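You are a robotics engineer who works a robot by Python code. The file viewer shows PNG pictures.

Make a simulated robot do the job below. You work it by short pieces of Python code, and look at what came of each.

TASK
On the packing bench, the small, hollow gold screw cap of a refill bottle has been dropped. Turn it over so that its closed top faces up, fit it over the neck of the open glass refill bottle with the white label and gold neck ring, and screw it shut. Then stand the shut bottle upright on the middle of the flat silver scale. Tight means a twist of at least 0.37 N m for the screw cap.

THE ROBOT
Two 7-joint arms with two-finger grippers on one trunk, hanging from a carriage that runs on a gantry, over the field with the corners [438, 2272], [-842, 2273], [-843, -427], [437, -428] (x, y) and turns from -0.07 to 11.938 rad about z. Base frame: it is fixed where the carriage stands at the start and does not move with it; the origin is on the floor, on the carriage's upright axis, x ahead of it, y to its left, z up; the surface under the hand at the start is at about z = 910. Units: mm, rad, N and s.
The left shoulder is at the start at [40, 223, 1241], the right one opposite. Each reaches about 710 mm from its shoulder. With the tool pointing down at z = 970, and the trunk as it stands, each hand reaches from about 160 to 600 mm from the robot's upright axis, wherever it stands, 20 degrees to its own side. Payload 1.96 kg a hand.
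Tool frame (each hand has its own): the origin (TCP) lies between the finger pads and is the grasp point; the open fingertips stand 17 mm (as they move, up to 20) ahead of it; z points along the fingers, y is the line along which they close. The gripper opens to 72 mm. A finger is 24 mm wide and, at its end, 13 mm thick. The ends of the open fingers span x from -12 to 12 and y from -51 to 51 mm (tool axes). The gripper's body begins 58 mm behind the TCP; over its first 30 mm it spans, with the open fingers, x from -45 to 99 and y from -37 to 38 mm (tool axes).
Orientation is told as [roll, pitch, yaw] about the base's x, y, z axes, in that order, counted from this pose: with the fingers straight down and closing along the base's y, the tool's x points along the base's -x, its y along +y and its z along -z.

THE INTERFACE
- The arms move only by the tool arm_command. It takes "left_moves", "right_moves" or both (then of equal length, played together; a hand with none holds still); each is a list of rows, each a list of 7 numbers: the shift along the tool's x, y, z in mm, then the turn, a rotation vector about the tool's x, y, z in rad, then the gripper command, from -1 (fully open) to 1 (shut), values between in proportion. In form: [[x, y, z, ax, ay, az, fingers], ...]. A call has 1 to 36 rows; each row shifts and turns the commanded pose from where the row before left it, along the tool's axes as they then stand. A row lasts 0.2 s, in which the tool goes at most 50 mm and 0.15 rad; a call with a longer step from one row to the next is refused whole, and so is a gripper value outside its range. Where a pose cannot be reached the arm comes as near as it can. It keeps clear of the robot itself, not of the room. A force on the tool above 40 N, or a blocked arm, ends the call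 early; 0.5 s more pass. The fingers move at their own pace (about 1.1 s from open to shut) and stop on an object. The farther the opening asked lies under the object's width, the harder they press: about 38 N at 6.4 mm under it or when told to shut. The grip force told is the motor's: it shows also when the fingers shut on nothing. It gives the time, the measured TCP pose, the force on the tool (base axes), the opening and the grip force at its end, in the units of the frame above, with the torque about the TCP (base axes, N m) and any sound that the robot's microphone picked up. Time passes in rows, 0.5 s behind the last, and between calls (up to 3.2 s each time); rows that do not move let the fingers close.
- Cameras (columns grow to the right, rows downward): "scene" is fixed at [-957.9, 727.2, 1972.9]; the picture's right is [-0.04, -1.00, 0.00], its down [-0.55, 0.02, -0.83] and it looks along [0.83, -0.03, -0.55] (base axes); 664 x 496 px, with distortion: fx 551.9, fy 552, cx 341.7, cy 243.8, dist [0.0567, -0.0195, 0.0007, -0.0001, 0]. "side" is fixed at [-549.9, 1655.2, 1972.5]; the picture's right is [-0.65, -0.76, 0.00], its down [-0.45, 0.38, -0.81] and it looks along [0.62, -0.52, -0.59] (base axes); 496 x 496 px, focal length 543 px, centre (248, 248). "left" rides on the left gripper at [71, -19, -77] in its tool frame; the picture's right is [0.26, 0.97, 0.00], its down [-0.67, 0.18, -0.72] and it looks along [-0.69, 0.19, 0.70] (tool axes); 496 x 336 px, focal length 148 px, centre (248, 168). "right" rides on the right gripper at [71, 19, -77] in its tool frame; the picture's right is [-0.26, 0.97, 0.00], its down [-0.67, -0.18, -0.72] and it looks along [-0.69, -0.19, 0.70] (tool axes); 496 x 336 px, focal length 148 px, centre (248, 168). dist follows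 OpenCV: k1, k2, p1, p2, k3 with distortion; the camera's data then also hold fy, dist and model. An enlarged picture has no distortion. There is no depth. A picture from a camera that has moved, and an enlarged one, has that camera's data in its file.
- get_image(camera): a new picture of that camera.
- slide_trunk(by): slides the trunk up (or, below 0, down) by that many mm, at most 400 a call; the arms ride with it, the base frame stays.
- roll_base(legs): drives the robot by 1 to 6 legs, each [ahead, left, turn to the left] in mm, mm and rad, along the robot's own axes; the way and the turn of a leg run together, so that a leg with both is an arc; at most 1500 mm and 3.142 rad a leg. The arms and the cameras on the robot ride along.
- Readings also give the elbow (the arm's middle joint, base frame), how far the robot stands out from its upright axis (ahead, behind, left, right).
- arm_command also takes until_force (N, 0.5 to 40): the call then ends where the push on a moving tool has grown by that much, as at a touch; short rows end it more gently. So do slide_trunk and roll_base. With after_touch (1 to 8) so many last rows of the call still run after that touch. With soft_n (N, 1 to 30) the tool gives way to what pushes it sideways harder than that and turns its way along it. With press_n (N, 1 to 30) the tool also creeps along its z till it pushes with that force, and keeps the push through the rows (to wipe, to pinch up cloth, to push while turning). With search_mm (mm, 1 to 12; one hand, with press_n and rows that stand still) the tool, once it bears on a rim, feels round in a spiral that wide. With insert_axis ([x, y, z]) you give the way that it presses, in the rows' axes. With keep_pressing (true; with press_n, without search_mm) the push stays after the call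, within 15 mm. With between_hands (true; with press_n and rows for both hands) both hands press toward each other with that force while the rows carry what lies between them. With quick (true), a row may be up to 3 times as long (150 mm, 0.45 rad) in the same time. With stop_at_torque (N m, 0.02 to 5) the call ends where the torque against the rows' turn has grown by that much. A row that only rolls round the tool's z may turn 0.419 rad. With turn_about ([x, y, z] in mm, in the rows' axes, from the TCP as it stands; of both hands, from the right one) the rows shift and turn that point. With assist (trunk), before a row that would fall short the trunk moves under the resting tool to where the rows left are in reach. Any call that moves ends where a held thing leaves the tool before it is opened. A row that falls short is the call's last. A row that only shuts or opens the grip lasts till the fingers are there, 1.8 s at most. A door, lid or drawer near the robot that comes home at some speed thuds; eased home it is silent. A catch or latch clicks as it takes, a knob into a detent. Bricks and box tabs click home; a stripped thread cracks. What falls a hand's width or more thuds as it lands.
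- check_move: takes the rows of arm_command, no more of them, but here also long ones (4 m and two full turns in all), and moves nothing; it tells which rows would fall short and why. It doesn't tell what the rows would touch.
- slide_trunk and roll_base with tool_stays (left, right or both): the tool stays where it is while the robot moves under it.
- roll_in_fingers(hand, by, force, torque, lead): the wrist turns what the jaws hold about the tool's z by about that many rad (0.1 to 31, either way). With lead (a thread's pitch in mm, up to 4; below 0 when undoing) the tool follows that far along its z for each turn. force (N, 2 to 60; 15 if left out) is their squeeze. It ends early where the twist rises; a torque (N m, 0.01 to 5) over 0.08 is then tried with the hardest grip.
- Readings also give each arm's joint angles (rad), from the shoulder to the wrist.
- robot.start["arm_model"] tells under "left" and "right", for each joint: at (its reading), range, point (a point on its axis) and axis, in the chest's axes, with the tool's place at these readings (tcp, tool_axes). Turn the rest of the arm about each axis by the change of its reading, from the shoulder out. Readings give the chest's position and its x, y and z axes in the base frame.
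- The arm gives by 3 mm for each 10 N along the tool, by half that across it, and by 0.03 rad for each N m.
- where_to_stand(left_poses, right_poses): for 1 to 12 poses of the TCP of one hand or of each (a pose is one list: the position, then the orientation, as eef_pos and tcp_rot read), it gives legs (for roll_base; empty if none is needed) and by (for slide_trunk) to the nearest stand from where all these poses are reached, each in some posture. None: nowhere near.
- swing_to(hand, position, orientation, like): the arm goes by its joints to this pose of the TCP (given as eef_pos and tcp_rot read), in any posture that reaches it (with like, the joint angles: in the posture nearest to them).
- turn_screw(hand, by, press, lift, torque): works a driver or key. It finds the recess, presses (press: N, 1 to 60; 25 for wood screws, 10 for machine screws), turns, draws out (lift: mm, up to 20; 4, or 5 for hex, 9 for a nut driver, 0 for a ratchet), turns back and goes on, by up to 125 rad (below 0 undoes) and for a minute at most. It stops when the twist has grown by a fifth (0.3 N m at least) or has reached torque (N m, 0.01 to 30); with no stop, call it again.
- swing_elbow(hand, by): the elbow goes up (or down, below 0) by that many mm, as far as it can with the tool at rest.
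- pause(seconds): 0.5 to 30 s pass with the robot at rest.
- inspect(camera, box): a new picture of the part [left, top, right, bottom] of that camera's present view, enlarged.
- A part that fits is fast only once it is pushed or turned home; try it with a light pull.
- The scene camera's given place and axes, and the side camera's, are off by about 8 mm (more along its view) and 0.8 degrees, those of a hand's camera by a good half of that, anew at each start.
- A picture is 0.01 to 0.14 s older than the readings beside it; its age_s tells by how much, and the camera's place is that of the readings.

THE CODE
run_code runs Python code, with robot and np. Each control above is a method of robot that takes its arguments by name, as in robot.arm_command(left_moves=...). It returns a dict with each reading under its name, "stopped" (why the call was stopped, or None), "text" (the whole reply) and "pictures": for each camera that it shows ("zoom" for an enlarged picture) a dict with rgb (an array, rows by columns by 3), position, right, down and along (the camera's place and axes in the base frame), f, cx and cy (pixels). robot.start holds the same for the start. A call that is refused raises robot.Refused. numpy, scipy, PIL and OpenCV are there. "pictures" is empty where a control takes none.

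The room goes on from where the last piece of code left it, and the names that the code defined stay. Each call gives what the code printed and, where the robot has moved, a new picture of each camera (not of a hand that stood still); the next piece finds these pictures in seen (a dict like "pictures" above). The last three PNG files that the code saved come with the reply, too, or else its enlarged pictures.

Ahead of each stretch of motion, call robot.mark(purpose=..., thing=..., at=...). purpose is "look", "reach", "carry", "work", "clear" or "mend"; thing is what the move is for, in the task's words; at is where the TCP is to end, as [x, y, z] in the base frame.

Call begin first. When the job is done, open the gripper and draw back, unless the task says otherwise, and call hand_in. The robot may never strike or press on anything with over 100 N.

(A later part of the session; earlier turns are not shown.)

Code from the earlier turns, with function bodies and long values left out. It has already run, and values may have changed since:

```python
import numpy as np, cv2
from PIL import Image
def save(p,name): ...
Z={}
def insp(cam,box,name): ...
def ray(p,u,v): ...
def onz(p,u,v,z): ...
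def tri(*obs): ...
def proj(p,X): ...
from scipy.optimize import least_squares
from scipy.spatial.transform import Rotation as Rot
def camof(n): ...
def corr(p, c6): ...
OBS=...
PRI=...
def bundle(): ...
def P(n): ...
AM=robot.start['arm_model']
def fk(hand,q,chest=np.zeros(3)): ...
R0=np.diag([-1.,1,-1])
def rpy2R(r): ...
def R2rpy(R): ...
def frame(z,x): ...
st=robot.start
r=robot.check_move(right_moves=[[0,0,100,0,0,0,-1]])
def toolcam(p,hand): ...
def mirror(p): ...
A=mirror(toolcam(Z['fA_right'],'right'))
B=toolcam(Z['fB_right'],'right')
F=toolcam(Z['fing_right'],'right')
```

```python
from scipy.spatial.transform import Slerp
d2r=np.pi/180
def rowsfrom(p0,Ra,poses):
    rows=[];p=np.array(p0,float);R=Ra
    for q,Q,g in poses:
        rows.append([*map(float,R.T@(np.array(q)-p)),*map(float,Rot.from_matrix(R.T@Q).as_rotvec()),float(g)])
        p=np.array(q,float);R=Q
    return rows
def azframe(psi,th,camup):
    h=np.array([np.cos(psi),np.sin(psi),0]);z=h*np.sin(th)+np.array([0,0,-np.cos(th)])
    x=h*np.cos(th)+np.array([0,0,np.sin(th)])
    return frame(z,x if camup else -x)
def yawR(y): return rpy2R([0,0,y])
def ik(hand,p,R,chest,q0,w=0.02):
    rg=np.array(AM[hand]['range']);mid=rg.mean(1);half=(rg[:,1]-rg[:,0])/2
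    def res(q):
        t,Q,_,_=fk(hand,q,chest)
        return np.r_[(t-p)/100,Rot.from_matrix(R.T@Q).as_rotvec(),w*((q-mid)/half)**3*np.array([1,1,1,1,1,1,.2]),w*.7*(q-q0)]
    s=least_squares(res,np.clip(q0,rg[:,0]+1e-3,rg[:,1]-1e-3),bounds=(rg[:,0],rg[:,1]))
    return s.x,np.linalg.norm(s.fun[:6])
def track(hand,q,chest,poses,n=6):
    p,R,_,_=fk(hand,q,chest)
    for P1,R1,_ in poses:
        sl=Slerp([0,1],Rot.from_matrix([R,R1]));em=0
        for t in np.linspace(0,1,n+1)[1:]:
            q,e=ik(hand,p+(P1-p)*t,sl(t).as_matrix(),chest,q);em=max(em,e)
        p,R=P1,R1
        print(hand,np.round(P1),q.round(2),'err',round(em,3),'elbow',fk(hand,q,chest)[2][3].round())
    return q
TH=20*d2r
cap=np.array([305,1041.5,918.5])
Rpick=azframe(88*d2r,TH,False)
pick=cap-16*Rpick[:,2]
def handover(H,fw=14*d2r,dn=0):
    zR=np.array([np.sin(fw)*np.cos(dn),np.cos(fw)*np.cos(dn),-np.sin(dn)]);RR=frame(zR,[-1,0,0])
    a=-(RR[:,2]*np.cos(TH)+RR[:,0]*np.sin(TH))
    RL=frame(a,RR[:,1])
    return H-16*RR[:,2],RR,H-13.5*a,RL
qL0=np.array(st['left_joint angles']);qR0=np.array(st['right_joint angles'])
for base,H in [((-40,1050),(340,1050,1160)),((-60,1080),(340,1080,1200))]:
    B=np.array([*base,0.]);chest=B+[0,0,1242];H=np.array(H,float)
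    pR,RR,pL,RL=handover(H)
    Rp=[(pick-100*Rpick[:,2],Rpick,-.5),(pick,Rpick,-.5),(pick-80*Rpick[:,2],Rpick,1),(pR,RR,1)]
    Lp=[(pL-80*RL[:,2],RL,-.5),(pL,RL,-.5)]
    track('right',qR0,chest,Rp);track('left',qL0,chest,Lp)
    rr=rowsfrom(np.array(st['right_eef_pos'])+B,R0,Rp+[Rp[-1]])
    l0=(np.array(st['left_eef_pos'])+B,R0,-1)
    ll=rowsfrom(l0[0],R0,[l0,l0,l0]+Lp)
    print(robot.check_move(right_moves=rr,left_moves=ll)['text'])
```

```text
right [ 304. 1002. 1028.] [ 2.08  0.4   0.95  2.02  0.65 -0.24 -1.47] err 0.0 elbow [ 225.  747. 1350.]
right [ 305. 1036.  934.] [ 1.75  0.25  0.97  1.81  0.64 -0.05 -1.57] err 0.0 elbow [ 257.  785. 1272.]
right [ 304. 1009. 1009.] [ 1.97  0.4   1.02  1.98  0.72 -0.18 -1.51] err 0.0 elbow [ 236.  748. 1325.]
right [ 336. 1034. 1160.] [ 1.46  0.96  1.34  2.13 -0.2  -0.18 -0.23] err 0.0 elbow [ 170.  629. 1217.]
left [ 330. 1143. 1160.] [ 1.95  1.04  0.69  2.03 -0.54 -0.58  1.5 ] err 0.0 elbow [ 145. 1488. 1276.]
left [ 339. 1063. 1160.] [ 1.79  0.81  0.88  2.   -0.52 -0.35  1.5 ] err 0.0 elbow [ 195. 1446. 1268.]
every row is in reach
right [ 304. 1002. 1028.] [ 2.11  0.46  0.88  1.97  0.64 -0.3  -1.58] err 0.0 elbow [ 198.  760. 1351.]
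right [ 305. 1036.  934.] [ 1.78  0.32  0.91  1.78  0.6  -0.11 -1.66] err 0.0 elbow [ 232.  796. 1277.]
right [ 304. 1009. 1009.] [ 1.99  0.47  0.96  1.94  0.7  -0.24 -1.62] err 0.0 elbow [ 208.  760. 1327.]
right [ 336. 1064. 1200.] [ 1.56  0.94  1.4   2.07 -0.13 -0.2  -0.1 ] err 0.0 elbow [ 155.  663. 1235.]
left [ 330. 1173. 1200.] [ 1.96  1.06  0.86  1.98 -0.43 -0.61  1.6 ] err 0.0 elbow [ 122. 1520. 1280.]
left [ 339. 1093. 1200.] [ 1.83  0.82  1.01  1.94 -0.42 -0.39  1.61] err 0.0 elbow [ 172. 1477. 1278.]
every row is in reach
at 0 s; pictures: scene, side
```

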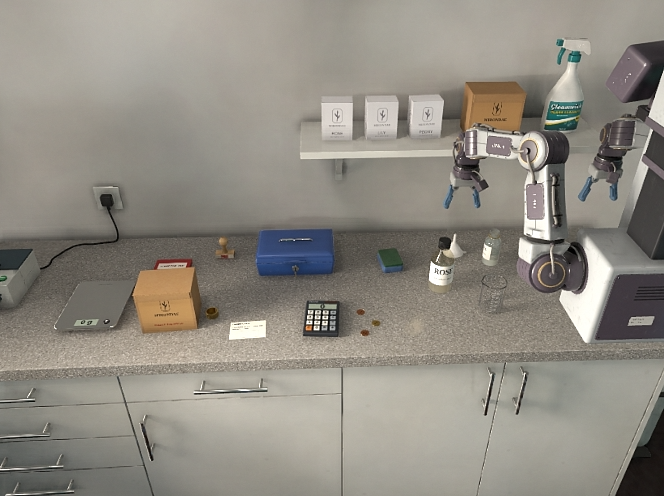

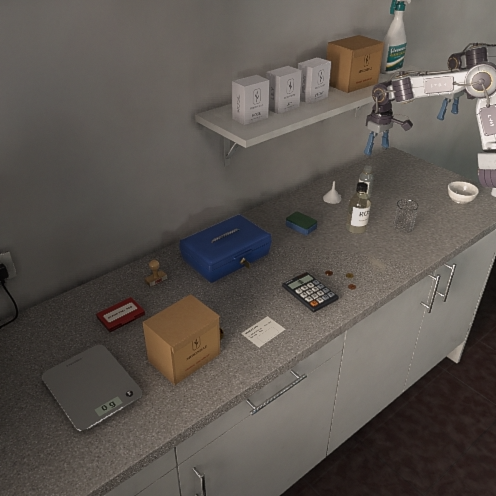

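```python
bot=np.array([537,160.,910])
for base,psi,cz in [((20,120),70,1242),((20,160),60,1242),((40,100),80,1242)]:
    B0=np.array([-40,1050,0.]);H=np.array([340,1050,1160.]);B=np.array([*base,0.]);chest=B+[0,0,cz]
    pR,RR,pL,RL=handover(H-B0+B)
    Rh=azframe(psi*d2r,73*d2r,True);ph=bot+[0,0,45]
    Rp=[(pR,RR,1),(pR-60*RR[:,2],RR,-1),(ph-90*Rh[:,2]+[0,0,30],Rh,-1),(ph,Rh,-1)]
    Lp=[(pL,RL,1),(bot+[0,0,190],yawR(2.7),1),(bot+[0,0,130],yawR(2.7),1)]
    print(base,psi)
    track('right',np.array([1.46,.96,1.34,2.13,-.2,-.18,-.23]),chest,Rp);track('left',np.array([1.79,.81,.88,2,-.52,-.35,1.5]),chest,Lp)
    rr=rowsfrom(np.array(st['right_eef_pos'])+B,R0,Rp)
    ll=rowsfrom(np.array(st['left_eef_pos'])+B,R0,[Lp[0]]+Lp)
    print(robot.check_move(right_moves=rr,left_moves=ll)['text'])
Ps=P('scale_side');Pc=P('scale_scene')
def line(p,a,b,z): 
    A=onz(p,*a,z)[:2];B=onz(p,*b,z)[:2];return np.cross([*A,1],[*B,1])
def quad(p,E,z):
    L=[line(p,a,b,z) for a,b in E];C=[np.cross(L[i],L[(i+1)%4]) for i in range(4)];C=np.array([c[:2]/c[2] for c in C]);return C.round(),C.mean(0)
print(quad(Ps,[((65,183),(258,82)),((297,87),(441,252)),((432,291),(222,412)),((178,404),(51,220))],927))
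print(quad(Pc,[((150,184),(295,181)),((311,196),(253,330)),((235,341),(65,345)),((50,331),(126,194))],927))
```

```text
(20, 120) 70
right [ 396.  104. 1160.] [ 1.6   0.93  1.15  2.12 -0.32 -0.17 -0.19] err 0.0 elbow [ 236. -297. 1236.]
right [ 382.   46. 1160.] [ 1.71  1.15  1.01  2.19 -0.32 -0.33 -0.21] err 0.0 elbow [ 188. -331. 1246.]
right [ 508.   79. 1011.] [ 1.39  0.66  1.16  1.48 -0.17 -0.35  1.35] err 0.0 elbow [ 276. -243. 1191.]
right [537. 160. 955.] [ 1.22  0.26  1.17  1.   -0.26 -0.4   1.41] err 0.0 elbow [ 299. -146. 1144.]
left [ 399.  133. 1160.] [ 1.77  0.82  0.92  2.   -0.49 -0.35  1.49] err 0.0 elbow [ 253.  518. 1264.]
left [ 537.  160. 1100.] [ 2.03 -0.33  0.34  0.72  0.52 -1.24  2.64] err 0.002 elbow [ 290.  249. 1326.]
left [ 537.  160. 1040.] [ 1.93 -0.33  0.3   0.77  0.39 -1.11  2.75] err 0.001 elbow [ 298.  251. 1302.]
every row is in reach
(20, 160) 60
right [ 396.  144. 1160.] [ 1.6   0.93  1.15  2.12 -0.32 -0.17 -0.19] err 0.0 elbow [ 236. -257. 1236.]
right [ 382.   86. 1160.] [ 1.71  1.15  1.01  2.19 -0.32 -0.33 -0.21] err 0.0 elbow [ 188. -291. 1246.]
right [ 494.   85. 1011.] [ 1.41  0.81  1.11  1.69 -0.24 -0.13  1.34] err 0.0 elbow [ 253. -235. 1197.]
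right [537. 160. 955.] [ 1.25  0.41  1.11  1.22 -0.33 -0.16  1.43] err 0.0 elbow [ 292. -145. 1153.]
left [ 399.  173. 1160.] [ 1.77  0.82  0.92  2.   -0.49 -0.35  1.49] err 0.0 elbow [ 253.  558. 1264.]
left [ 537.  160. 1100.] [ 1.98 -0.4   0.23  0.62  0.16 -1.31  3.  ] err 0.02 elbow [ 288.  275. 1312.]
left [ 537.  160. 1040.] [ 1.87 -0.4   0.21  0.65  0.15 -1.18  3.  ] err 0.034 elbow [ 295.  276. 1286.]
left hand would fall short: row 4 (row 4: joint 2, 7 at its end (1 is at the shoulder); short by 30.0 mm and 0.0 rad; another posture of the arm reaches the last pose; with assist the robot looks for a place from which the rows are in reach)
(40, 100) 80
right [ 416.   84. 1160.] [ 1.6   0.93  1.15  2.12 -0.32 -0.17 -0.19] err 0.0 elbow [ 256. -317. 1236.]
right [ 402.   26. 1160.] [ 1.71  1.15  1.01  2.19 -0.32 -0.33 -0.21] err 0.0 elbow [ 208. -351. 1246.]
right [ 522.   75. 1011.] [ 1.38  0.58  1.19  1.34 -0.12 -0.56  1.31] err 0.0 elbow [ 306. -244. 1188.]
right [537. 160. 955.] [ 1.21  0.2   1.19  0.91 -0.2  -0.59  1.34] err 0.0 elbow [ 320. -149. 1141.]
left [ 419.  113. 1160.] [ 1.77  0.82  0.92  2.   -0.49 -0.35  1.49] err 0.0 elbow [ 273.  498. 1264.]
left [ 537.  160. 1100.] [ 2.12 -0.22  0.53  0.94  0.77 -1.07  2.47] err 0.001 elbow [ 307.  251. 1352.]
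left [ 537.  160. 1040.] [ 1.99 -0.21  0.55  0.95  0.74 -0.93  2.49] err 0.001 elbow [ 320.  254. 1323.]
every row is in reach
(array([[ 469., 1300.],
       [ 248., 1298.],
       [ 251., 1468.],
       [ 468., 1469.]]), array([ 358.83 , 1383.964]))
(array([[ 468., 1296.],
       [ 247., 1296.],
       [ 249., 1464.],
       [ 470., 1467.]]), array([ 358.699, 1380.887]))
at 0 s; pictures: scene, side
```

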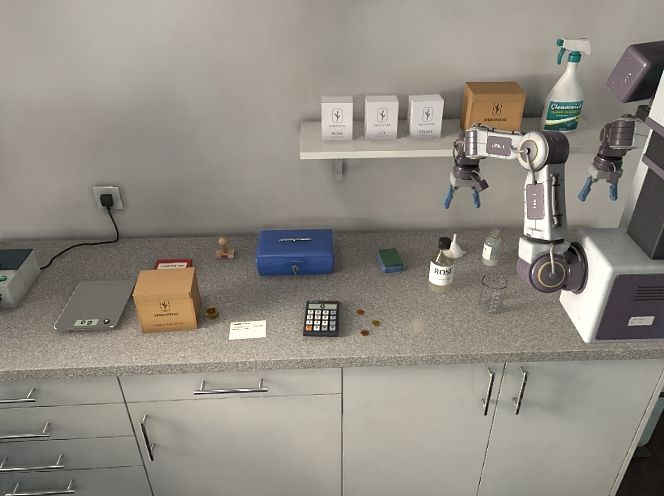

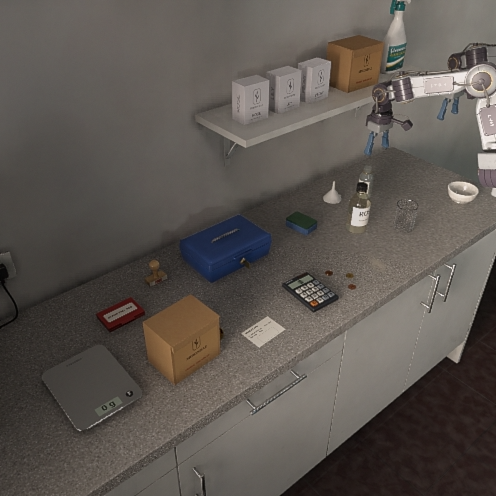

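```python
from scipy.interpolate import CubicSpline, PchipInterpolator
from scipy.spatial.transform import RotationSpline
last=dict(robot.start); G={'left':-1.,'right':-1.}
def upd(r,show=True):
    last.update({k:v for k,v in r.items() if k!='pictures'})
    if show: print(r['text'])
    return r
def pose(h): return np.array(last[h+'_eef_pos'],float),rpy2R(last[h+'_tcp_rot'])
def gw(w): return 1-w/36.
def ease(n,acc=.3):
    t=np.linspace(0,1,400);v=np.minimum(1,np.minimum(t,1-t)/acc+.08);s=np.cumsum(v);s=(s-s[0])/(s[-1]-s[0])
    return np.interp(np.arange(1,n+1)/n,t,s)
def bez(ps,s):
    ps=[np.array(p,float) for p in ps]
    while len(ps)>1: ps=[a+(b-a)*s for a,b in zip(ps,ps[1:])]
    return ps[0]
def path(h,ctrl,R1,g1,n,rspan=(0,1),gspan=(0,.7),start=None,acc=.3):
    p0,Ra=start or pose(h); sl=Slerp([0,1],Rot.from_matrix([Ra,R1])); out=[]
    for s in ease(n,acc):
        u=np.clip((s-rspan[0])/(rspan[1]-rspan[0]),0,1)
        out.append((bez([p0]+list(ctrl),s),sl(u).as_matrix(),g1 if s>=gspan[0] else G[h]))
    return out
def go(left=None,right=None,check=False,**kw):
    a={}
    for h,ps in(('left',left),('right',right)):
        if ps: a[h+'_moves']=rowsfrom(*pose(h),ps)
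    for k,v in a.items():
        v=np.array(v);print(k,len(v),'max step',np.linalg.norm(v[:,:3],axis=1).max().round(1),np.linalg.norm(v[:,3:6],axis=1).max().round(3))
    t=robot.check_move(**a)['text']
    if check or 'every row is in reach' not in t:
        print('CHECK:',t); return None
    r=robot.arm_command(**a,**kw)
    for h,ps in(('left',left),('right',right)):
        if ps: G[h]=ps[-1][2]
    return upd(r)
pre=pick-60*Rpick[:,2]
robot.mark(purpose='reach',thing='gold screw cap',at=[float(v) for v in pick])
upd(robot.roll_base(legs=[[-38,1048,0]]))
r=go(right=path('right',[pick-170*Rpick[:,2],pre],Rpick,gw(56),17,rspan=(0,.92)))
```

```text
clock: 5.4
left_eef_pos: [345.9, 1362.6, 1218.3]
left_tcp_rot: [0.0, 0.0, 0.013]
left_wrist_force: [-0.2, 0.1, -0.4]
left_torque: [0.01, -0.01, 0.02]
left_grip_width: 72.1
left_finger_force: 0.1
left_joint angles: [2.779, -0.021, -0.449, 1.656, -0.415, -1.131, -0.037]
left_elbow: [107.4, 1266.2, 1474.3]
right_eef_pos: [344.0, 984.2, 1237.7]
right_tcp_rot: [-0.001, 0.0, 0.012]
right_wrist_force: [0.1, -0.6, -0.2]
right_torque: [-0.02, 0.01, 0.01]
right_grip_width: 71.8
right_finger_force: 0.0
right_joint angles: [2.609, -0.031, 0.852, 1.407, 1.049, -1.138, -0.22]
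right_elbow: [144.4, 847.3, 1459.3]
trunk travel left (down, up): [-724.0, 116.0]
robot x, y, heading: [-41.1, 1038.4, 0.013]
stands out: [441.0, 94.0, 372.0, 284.0]
chest position: [-45.6, 1037.1, 1241.8]
chest axes: [[0.9999, 0.0133, 0.0], [-0.0133, 0.9999, -0.0001], [-0.0001, 0.0001, 1.0]]
right_moves 17 max step 21.6 0.133
clock: 9.2
left_eef_pos: [345.8, 1363.0, 1218.4]
left_tcp_rot: [0.0, 0.0, 0.013]
left_wrist_force: [1.0, 0.2, 0.1]
left_torque: [-0.03, -0.01, 0.02]
left_grip_width: 72.1
left_finger_force: 0.0
left_joint angles: [2.779, -0.021, -0.449, 1.656, -0.415, -1.131, -0.037]
left_elbow: [108.7, 1271.1, 1476.0]
right_eef_pos: [305.0, 1015.7, 987.1]
right_tcp_rot: [0.0, -0.353, 1.537]
right_wrist_force: [0.1, 0.2, -0.1]
right_torque: [-0.02, 0.03, 0.0]
right_grip_width: 56.2
right_finger_force: 0.0
right_joint angles: [2.1, 0.173, 0.719, 1.93, 0.36, -0.204, -1.372]
right_elbow: [233.2, 788.6, 1355.1]
right joints allow a turn about the tool's z of: [4.712, -1.92]
trunk travel left (down, up): [-724.0, 116.0]
robot x, y, heading: [-41.1, 1038.6, 0.013]
stands out: [441.0, 94.0, 372.0, 313.0]
chest position: [-45.7, 1037.5, 1241.4]
chest axes: [[0.9999, 0.0133, 0.0], [-0.0133, 0.9999, 0.0], [0.0, 0.0, 1.0]]
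at 9 s; pictures: scene, right, left, side
```

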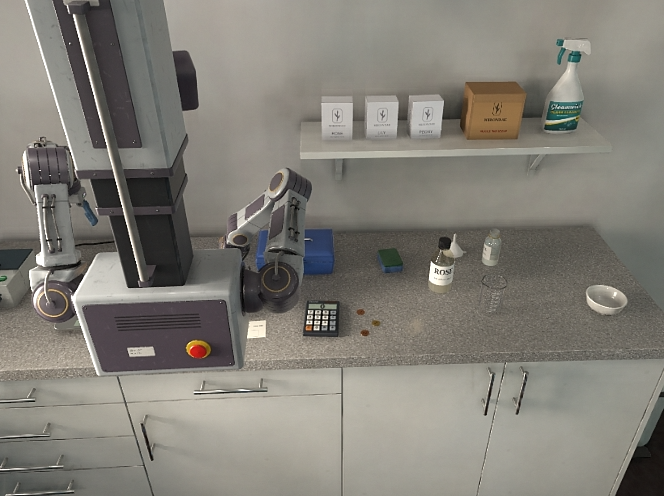

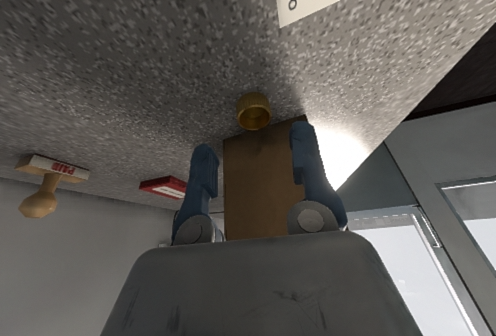

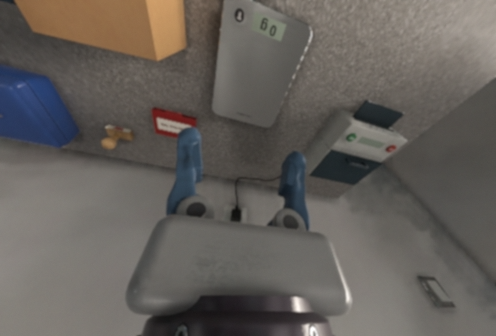

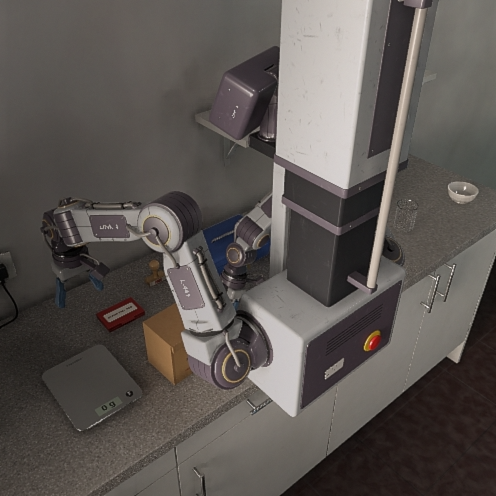

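```python
def insp(cam,box,name):
    r=robot.inspect(camera=cam,box=box); p=r['pictures']['zoom']; Z[name]=p; save(p,name+'.png'); return p
insp('right',[215,80,315,150],'cap1_right')
insp('left',[95,0,325,155],'scale1_left')
insp('right',[160,100,360,250],'fing1_right')
def fkpose(h):
    p,R,_,_=fk(h,last[h+'_joint angles']); C=np.array(last['chest axes']).T
    return C@p+last['chest position'],C@R
for h in('left','right'):
    p,R=fkpose(h);print(p,R2rpy(R),pose(h)[0])
p=Z['cap1_right'];print(p['position'],pose('right')[0]+pose('right')[1]@[71,19,-77],seen['right']['position'])
```

```text
[ 346.187 1363.395 1219.516] [-0.    -0.     0.014] [ 345.8 1363.  1218.4]
[ 304.417 1015.272  987.537] [-0.001 -0.351  1.537] [ 305.  1015.7  987.1]
[ 282.   922.  1034.3] [ 282.86   923.153 1034.806] [ 282.   922.  1034.3]
at 9 s; pictures: cap1_right.png, scale1_left.png, fing1_right.png
```

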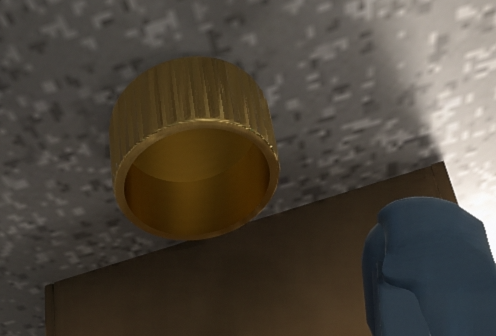

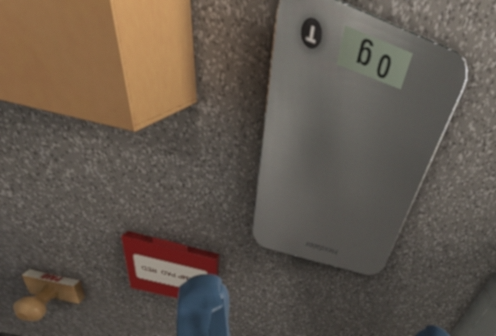

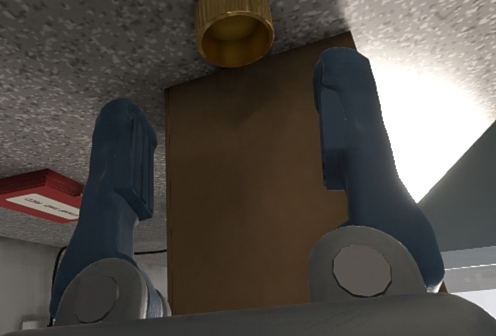

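```python
OBS['b_bnr'].append(('cap1_right',442,161))
OBS['b_bnr'].append(('cap_scene',190,402))
OBS['b_bfr']=[('cap1_right',45,285),('cap_scene',219,200)];PRI['b_bfr']=(None,None,910,2)
OBS['T'].append(('scale1_left',311,33));OBS['s0'].append(('scale1_left',384,65));OBS['hex'].append(('scale1_left',321,248));OBS['b_tfl'].append(('scale1_left',134,131))
CC,PT,s=bundle();print(s.cost,CC)
for k in('b_bnr','b_bfr','T','s0','hex','ring','neck'):print(k,PT[k])
def circfit(pts):
    pts=np.array(pts)[:,:2];A=np.c_[2*pts,np.ones(len(pts))];x=np.linalg.lstsq(A,(pts**2).sum(1),rcond=None)[0];r=np.sqrt(x[2]+x[:2]@x[:2]);return x[:2],2*r,np.std(np.linalg.norm(pts-x[:2],axis=1))
rim=[(114,190),(125,157),(160,128),(205,119),(250,128),(273,148),(279,170),(270,200),(235,230),(185,241),(140,229),(120,210)]
for nm,p in(('raw',Z['cap1_right']),('cor',P('cap1_right'))):
  for z in(925,927,929):
    print(nm,z,circfit([onz(p,u,v,z) for u,v in rim]))
  print(onz(p,192,57,910),onz(p,442,161,910),onz(p,45,285,910))
```

```text
10.924675711441292 {'scene': array([ 2.398, -2.094,  5.727,  0.004,  0.008,  0.002]), 'side': array([ 0.344, -0.157, -0.175, -0.003, -0.001, -0.006]), 'left': array([ 0.548,  0.882, -9.737, -0.   ,  0.002,  0.   ]), 'right': array([-3.29 ,  1.97 ,  5.378, -0.001, -0.001, -0.002])}
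b_bnr [ 248.181 1073.733  909.717]
b_bfr [ 356.886 1081.614  909.696]
T [ 272.353 1327.988  928.901]
s0 [ 273.63  1393.338  926.208]
hex [ 449.551 1383.789  924.787]
ring [ 536.35   158.554 1013.186]
neck [ 539.04   157.932 1030.232]
raw 925 (array([ 299.023, 1039.401]), np.float64(35.6885441489786), np.float64(0.12771612084822187))
raw 927 (array([ 298.711, 1037.253]), np.float64(35.035505829730155), np.float64(0.1253791378500729))
raw 929 (array([ 298.4  , 1035.105]), np.float64(34.3824675104316), np.float64(0.1230421548519474))
[ 293.575 1020.525  910.   ] [ 242.88 1069.83  910.  ] [ 351.953 1077.428  910.   ]
cor 925 (array([ 303.936, 1043.146]), np.float64(35.45199448819485), np.float64(0.12819005906622466))
cor 927 (array([ 303.618, 1040.998]), np.float64(34.798679262728605), np.float64(0.12582775142893524))
cor 929 (array([ 303.301, 1038.849]), np.float64(34.14536403723654), np.float64(0.12346544379160708))
[ 298.556 1024.47   910.   ] [ 248.233 1073.346  910.   ] [ 356.682 1081.169  910.   ]
at 9 s; pictures: none, as the robot has not moved
```

```python
def pose(h):
    p,R=fkpose(h); p2,R2=np.array(last[h+'_eef_pos'],float),rpy2R(last[h+'_tcp_rot'])
    U,_,Vt=np.linalg.svd(R+R2)
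    return (p+p2)/2,U@Vt
cap=np.array([303.2,1040.8,918.5]);pick=cap-16*Rpick[:,2]
robot.mark(purpose='reach',thing='gold screw cap',at=[float(v) for v in pick])
r=go(right=path('right',[pick],Rpick,gw(56),10,acc=.15),until_force=5)
print(pick,pose('right')[0])
```

```text
right_moves 10 max step 6.6 0.0
clock: 12.2
left_eef_pos: [345.8, 1363.0, 1218.4]
left_tcp_rot: [0.0, 0.0, 0.013]
left_wrist_force: [0.4, -0.1, 0.4]
left_torque: [-0.03, 0.01, 0.01]
left_grip_width: 72.1
left_finger_force: 0.1
left_joint angles: [2.779, -0.021, -0.449, 1.656, -0.415, -1.131, -0.037]
left_elbow: [108.7, 1271.1, 1476.0]
right_eef_pos: [302.9, 1036.3, 935.3]
right_tcp_rot: [0.0, -0.353, 1.535]
right_wrist_force: [0.1, 0.9, -2.2]
right_torque: [0.01, 0.04, -0.02]
right_grip_width: 56.2
right_finger_force: 0.0
right_joint angles: [1.932, 0.063, 0.689, 1.808, 0.319, -0.119, -1.381]
right_elbow: [247.8, 820.0, 1312.0]
right joints allow a turn about the tool's z of: [4.887, -1.92]
trunk travel left (down, up): [-724.0, 116.0]
robot x, y, heading: [-41.1, 1038.6, 0.013]
stands out: [441.0, 94.0, 372.0, 288.0]
chest position: [-45.7, 1037.4, 1241.4]
chest axes: [[0.9999, 0.0133, 0.0], [-0.0133, 0.9999, 0.0], [0.0, 0.0, 1.0]]
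[ 303.009 1035.331  933.535] [ 302.672 1036.321  935.038]
at 12 s; pictures: scene, right, side
```

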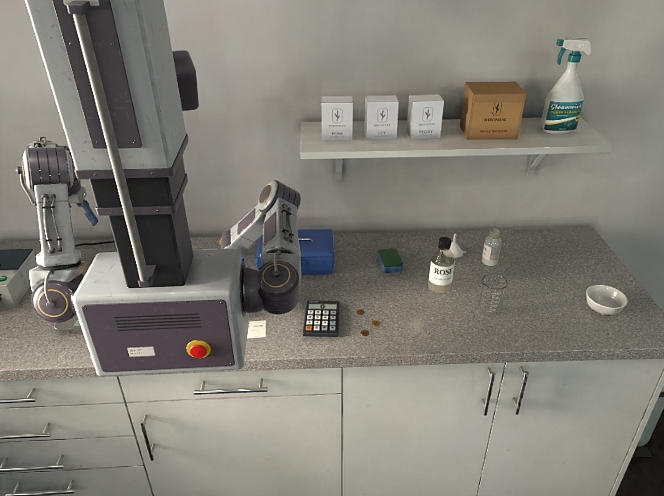

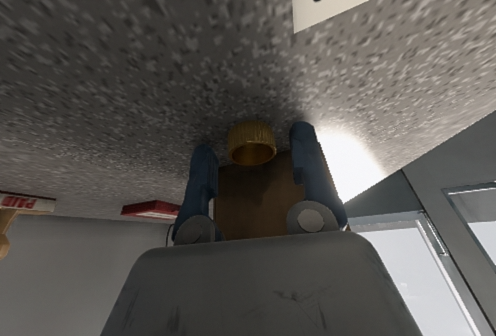

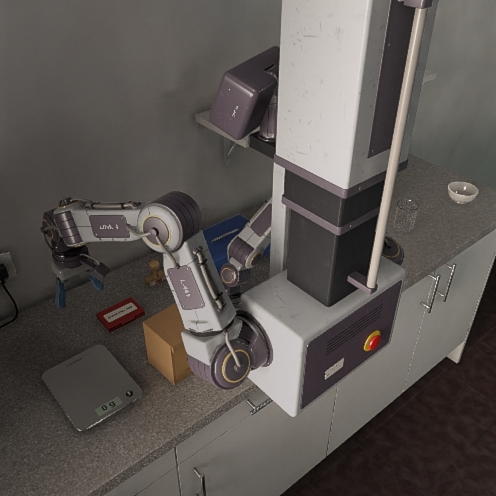

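```python
p=insp('right',[180,105,330,205],'cap2_right')
def overlay(name,curves,out=None,scale=2,cam=None):
    p=cam or P(name);im=cv2.resize(np.ascontiguousarray(Z[name]['rgb']).astype(np.uint8),None,fx=scale,fy=scale,interpolation=cv2.INTER_CUBIC)
    im=(255*(im/255.)**.7).astype(np.uint8)
    for pts,col in curves:
        for X in pts:
            u,v=(proj(p,X)+.5)*scale-.5
            cv2.circle(im,(int(round(u)),int(round(v))),1,col,-1)
    Image.fromarray(im).save((out or name)+'.png')
def circ(c,a,r,n=40):
    F=frame(a,[.3,.5,.81]);t=np.linspace(0,2*np.pi,n,endpoint=False)
    return np.array(c)+r*(np.outer(np.cos(t),F[:,0])+np.outer(np.sin(t),F[:,1]))
t,R=pose('right')
fing=[t+R@[x,y,z] for y in(-28,28) for x,z in[(12,k) for k in range(-20,20,2)]+[(-12,k) for k in range(-20,20,2)]+[(k,19) for k in range(-12,13,2)]]
overlay('cap2_right',[(circ([303.6,1041,927],[0,0,1],17.4),(255,0,0)),(circ([303.6,1041,910],[0,0,1],17.4),(0,255,0)),(fing,(255,255,0))])
```

```text
at 12 s; pictures: cap2_right.png
```

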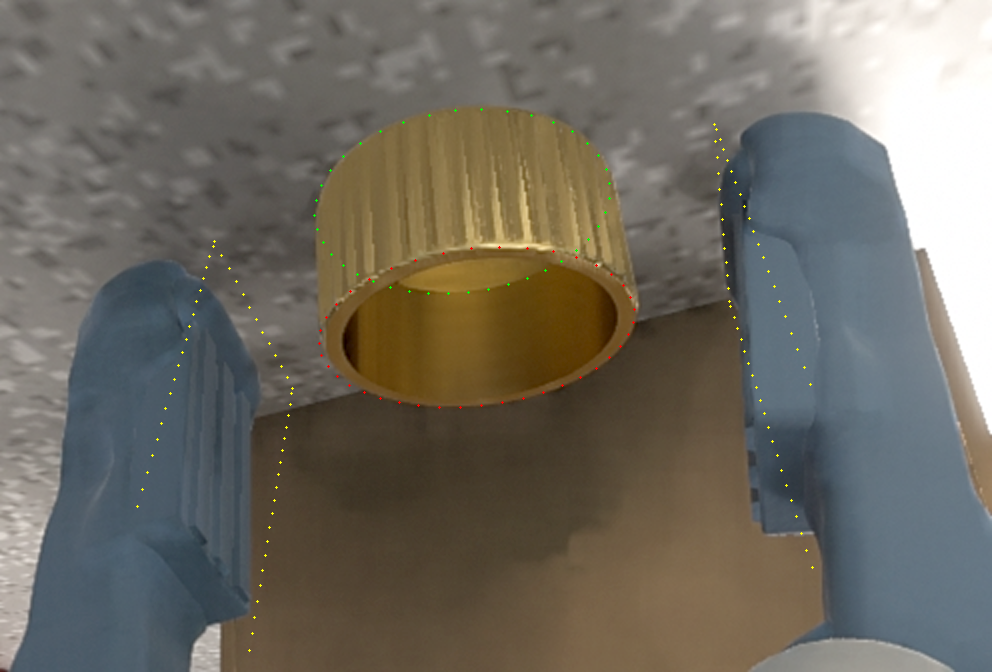

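```python
t,R=pose('right');tg=t+[0.5,0.3,-2.5]
robot.mark(purpose='reach',thing='gold screw cap',at=[float(v) for v in tg])
g=gw(27)
r=go(right=[(tg,R,gw(46))]+[(tg,R,g)]*3)
p=insp('right',[180,105,330,205],'cap3_right')
t,R=pose('right')
fing=[t+R@[x,y,z] for y in(-17,17) for x,z in[(12,k) for k in range(-20,20,2)]+[(-12,k) for k in range(-20,20,2)]+[(k,20) for k in range(-12,13,2)]]
overlay('cap3_right',[(circ([303.6,1041,927],[0,0,1],17.4),(255,0,0)),(circ([303.6,1041,910],[0,0,1],17.4),(0,255,0)),(fing,(255,255,0))])
```

```text
right_moves 4 max step 2.6 0.0
clock: 13.7
left_eef_pos: [345.8, 1363.0, 1218.4]
left_tcp_rot: [0.0, 0.0, 0.013]
left_wrist_force: [-0.7, -0.5, 0.0]
left_mean force: [-0.1, -0.15, 0.29]
left_torque: [-0.01, 0.03, 0.02]
left_grip_width: 72.1
left_finger_force: 0.0
left_joint angles: [2.779, -0.021, -0.449, 1.656, -0.415, -1.131, -0.037]
left_elbow: [106.8, 1269.7, 1475.8]
right_eef_pos: [302.9, 1037.0, 932.9]
right_tcp_rot: [-0.001, -0.345, 1.536]
right_wrist_force: [-0.7, -0.5, -0.3]
right_mean force: [0.01, -0.2, 0.06]
right_torque: [0.03, 0.01, -0.02]
right_grip_width: 34.5
right_finger_force: 37.1
right_joint angles: [1.929, 0.054, 0.688, 1.801, 0.325, -0.12, -1.377]
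right_elbow: [248.7, 821.9, 1313.7]
right joints allow a turn about the tool's z of: [4.887, -1.92]
trunk travel left (down, up): [-724.0, 116.0]
robot x, y, heading: [-41.1, 1038.6, 0.013]
stands out: [441.0, 94.0, 372.0, 287.0]
chest position: [-45.7, 1037.4, 1241.4]
chest axes: [[0.9999, 0.0133, 0.0], [-0.0133, 0.9999, 0.0], [0.0, 0.0, 1.0]]
at 14 s; pictures: scene, right, side, cap3_right.png
```

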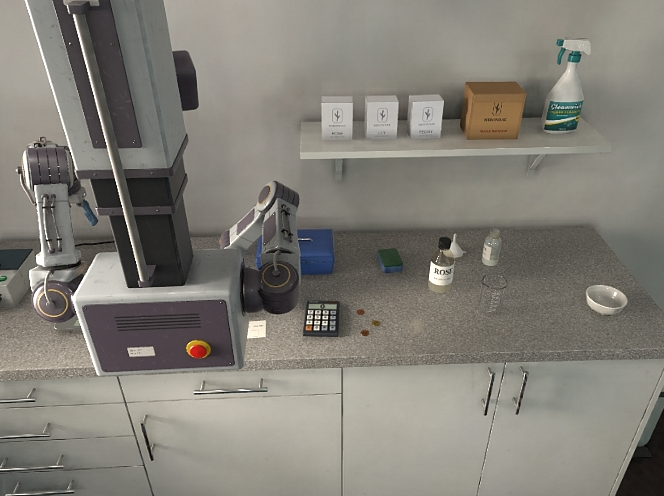

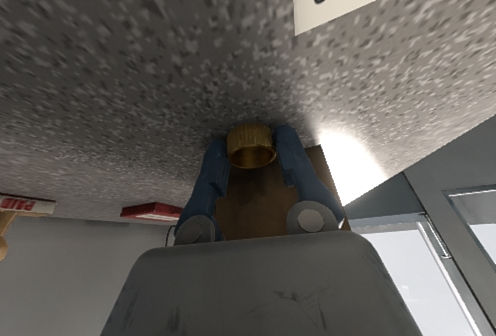

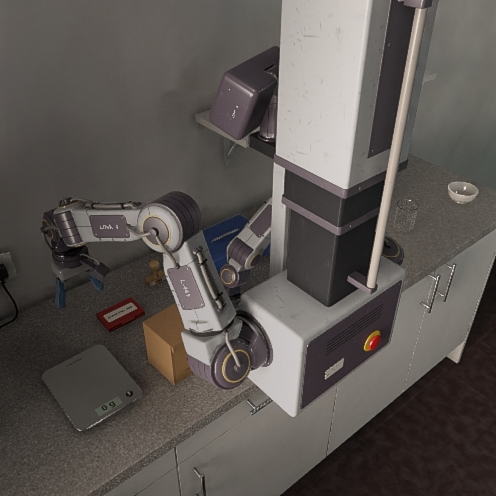

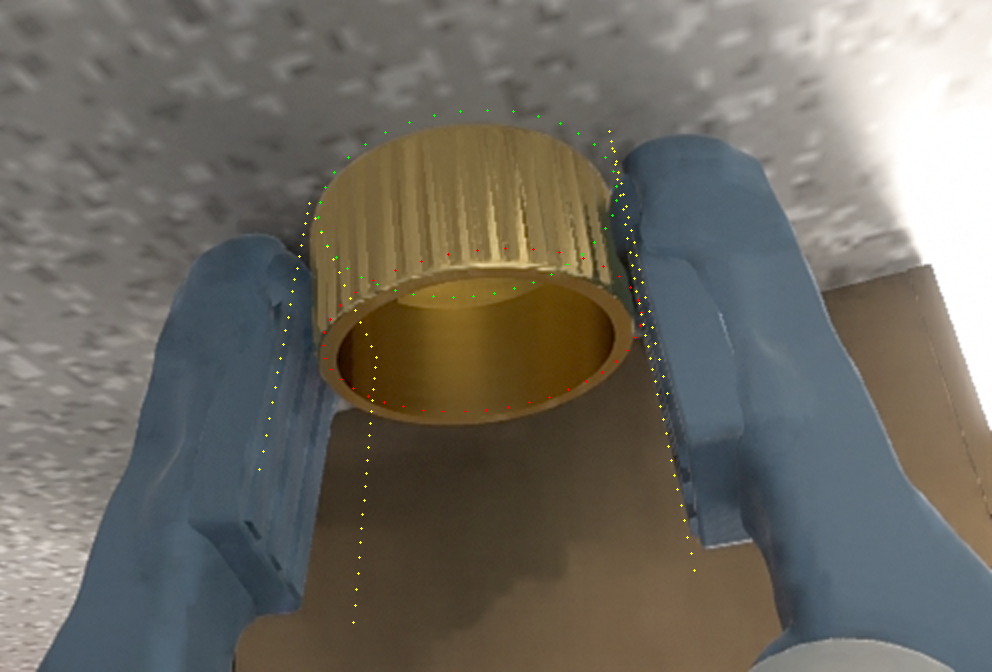

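```python
H=np.array([335,1035,1160.])
pR,RR,pL,RL=handover(H)
robot.mark(purpose='carry',thing='gold screw cap',at=[float(v) for v in pR])
t,R=pose('right')
n=22
rp=path('right',[t-130*R[:,2],pR],RR,G['right'],n,rspan=(.12,1))
lp=path('left',[pL-150*RL[:,2],pL-42*RL[:,2]],RL,gw(54),n)
r=go(left=lp,right=rp)
```

```text
left_moves 22 max step 19.5 0.131
right_moves 22 max step 14.8 0.14
clock: 18.6
left_eef_pos: [328.9, 1089.8, 1160.6]
left_tcp_rot: [-2.295, 1.568, -0.623]
left_wrist_force: [-0.5, 0.0, -0.2]
left_torque: [0.0, 0.04, -0.01]
left_grip_width: 53.9
left_finger_force: 0.1
left_joint angles: [1.866, 0.897, 0.787, 2.007, -0.552, -0.463, 1.51]
left_elbow: [166.7, 1453.8, 1276.4]
right_eef_pos: [332.1, 1019.0, 1158.3]
right_tcp_rot: [1.575, 0.007, -0.246]
right_wrist_force: [-0.3, 0.2, 0.2]
right_torque: [-0.03, -0.03, -0.01]
right_grip_width: 33.6
right_finger_force: 35.1
right_joint angles: [1.6, 0.956, 1.14, 2.133, -0.328, -0.173, -0.194]
right_elbow: [169.9, 617.7, 1234.5]
left joints allow a turn about the tool's z of: [4.712, -1.571]
right joints allow a turn about the tool's z of: [3.316, -2.967]
trunk travel left (down, up): [-724.0, 116.0]
robot x, y, heading: [-41.1, 1038.6, 0.013]
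stands out: [418.0, 94.0, 488.0, 489.0]
chest position: [-45.7, 1037.4, 1241.9]
chest axes: [[0.9999, 0.0133, 0.0], [-0.0133, 0.9999, 0.0], [0.0, 0.0, 1.0]]
at 19 s; pictures: scene, right, left, side
```

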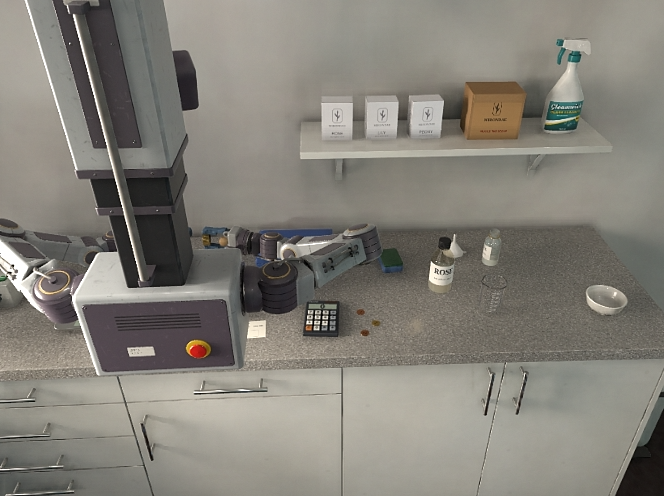

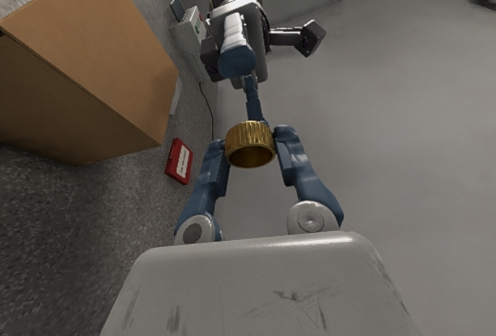

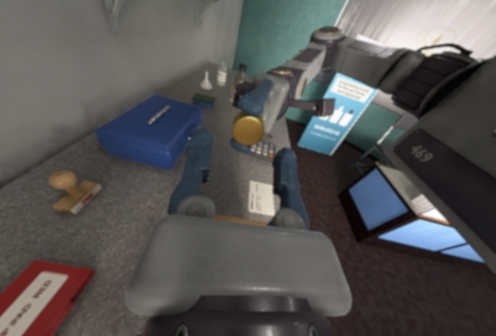

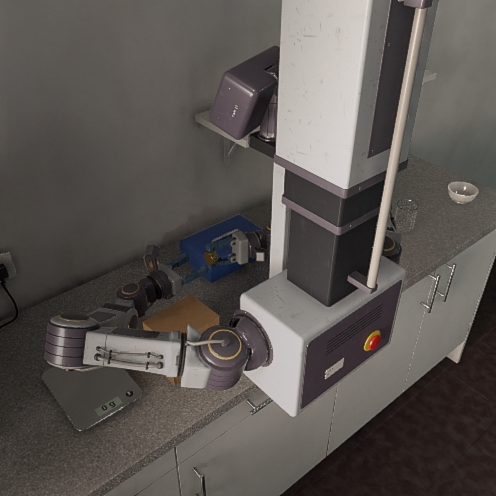

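```python
insp('right',[180,105,330,205],'cap4_right')
insp('left',[170,85,320,200],'cap4_left')
insp('side',[165,215,255,305],'cap4_side')
insp('right',[170,0,340,120],'lh4_right')
capR=np.array([0.8,0,14.6]);aR=-np.array([np.sin(TH),0,np.cos(TH)])
t,R=pose('right');c=t+R@capR;a=R@aR
tl,Rl=pose('left');print('cap in left',Rl.T@(c-tl),Rl.T@a)
cv=[(circ(c+8.5*a,a,17.4),(255,0,0)),(circ(c-8.5*a,a,17.4),(0,255,0))]
def mount(name,hand):
    # camera placed by the fused pose
    q=corr(toolcam(Z[name],hand),CC[hand]);t,R=pose(hand)
    q['position']=t+R@q['position']
    for k in('right','down','along'):q[k]=R@q[k]
    return q
save(Z['cap4_side'],'cap4_side.png')
overlay('cap4_right',cv,cam=mount('cap4_right','right'));overlay('cap4_left',cv,cam=mount('cap4_left','left'))
```

```text
cap in left [-2.807  0.258 56.608] [-0.009 -0.003  1.   ]
at 19 s; pictures: cap4_side.png, cap4_right.png, cap4_left.png
```

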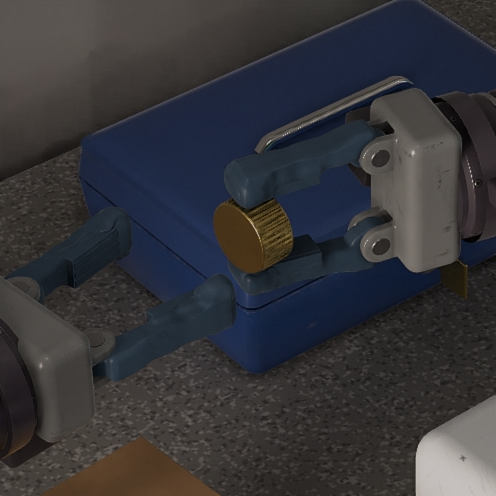

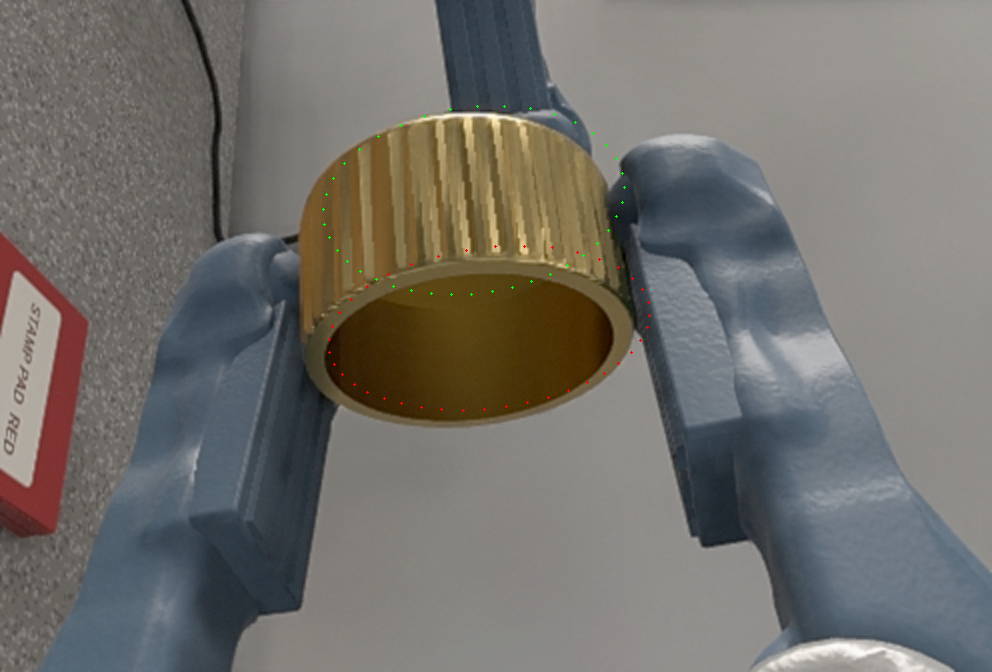

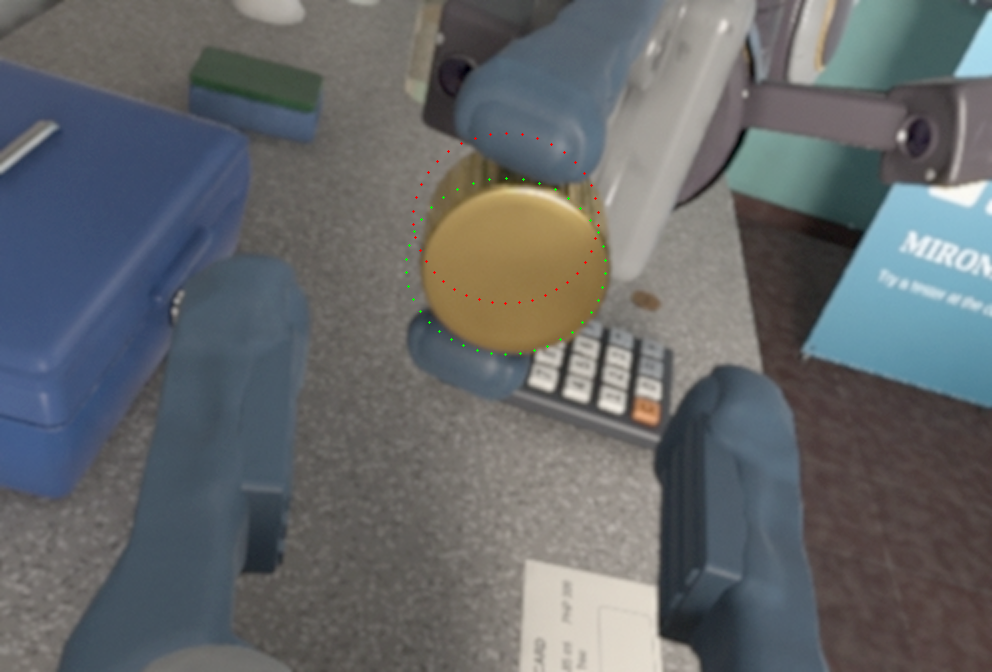

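```python
def h2(pts): return (np.array(pts,float)+.5)/2-.5
def cdist(cam,c,a,r,pts):
    C=np.array([proj(cam,X) for X in circ(c,a,r,120)]);out=[]
    A=C;B=np.roll(C,-1,0);D=B-A
    for p in pts:
        s=np.clip(((p-A)*D).sum(1)/(D*D).sum(1),0,1);Q=A+D*s[:,None];d=np.linalg.norm(Q-p,axis=1);i=d.argmin()
        out.append(d[i]*np.sign(D[i,0]*(p-Q[i])[1]-D[i,1]*(p-Q[i])[0]))
    return np.array(out)
def fitcap(cam,rim,top,c0,a0,r=17.4,h=17):
    F=frame(a0,[.3,.5,.81])
    def un(x):
        a=F@[x[3]/100,x[4]/100,1];return x[:3],a/np.linalg.norm(a)
    def res(x):
        c,a=un(x);return np.r_[cdist(cam,c+h/2*a,a,r,rim),cdist(cam,c-h/2*a,a,r,top)]
    s=least_squares(res,np.r_[c0,0,0]);return *un(s.x),np.std(s.fun)
camR=corr(toolcam(Z['cap4_right'],'right'),CC['right'])
rim4=h2([(303,355),(315,325),(350,297),(400,273),(460,260),(520,258),(575,268),(615,288),(634,318),(626,352),(595,383),(550,407),(500,421),(440,426),(385,421),(340,406),(312,383)])
top4=h2([(302,215),(315,180),(350,148),(400,123),(460,113),(510,115),(560,133),(595,163),(608,190)])
c4,a4,e=fitcap(camR,rim4,top4,capR,aR);print(c4,a4,e,aR)
rim3=h2([(319,360),(330,328),(360,302),(410,279),(470,266),(530,265),(580,274),(618,293),(634,322),(622,358),(590,386),(545,409),(495,421),(440,424),(385,417),(345,401),(325,381)])
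top3=h2([(312,225),(325,190),(360,158),(410,135),(465,124),(515,127),(565,145),(598,173),(610,200)])
print(fitcap(camR,rim3,top3,capR,aR))
insp('left',[160,115,340,240],'fing4_left')
insp('right',[160,110,360,250],'fing4_right')
overlay('fing4_left',[]);overlay('fing4_right',[]);overlay('lh4_right',[([tl+Rl@[0,y,z] for y in(-27,27) for z in range(-60,21,2)],(255,0,0)),([tl+Rl@[0,y,18] for y in range(-42,43,2)],(0,255,0)),([tl+Rl@[71,-19,-77]],(255,255,0))],cam=mount('lh4_right','right'))
```

```text
[ 2.287 -1.866 11.037] [-0.333  0.012 -0.943] 0.44090440267078074 [-0.342 -0.    -0.94 ]
(array([-0.751, -1.857, 14.208]), array([-0.338,  0.015, -0.941]), np.float64(0.412366708752271))
at 19 s; pictures: fing4_left.png, fing4_right.png, lh4_right.png
```

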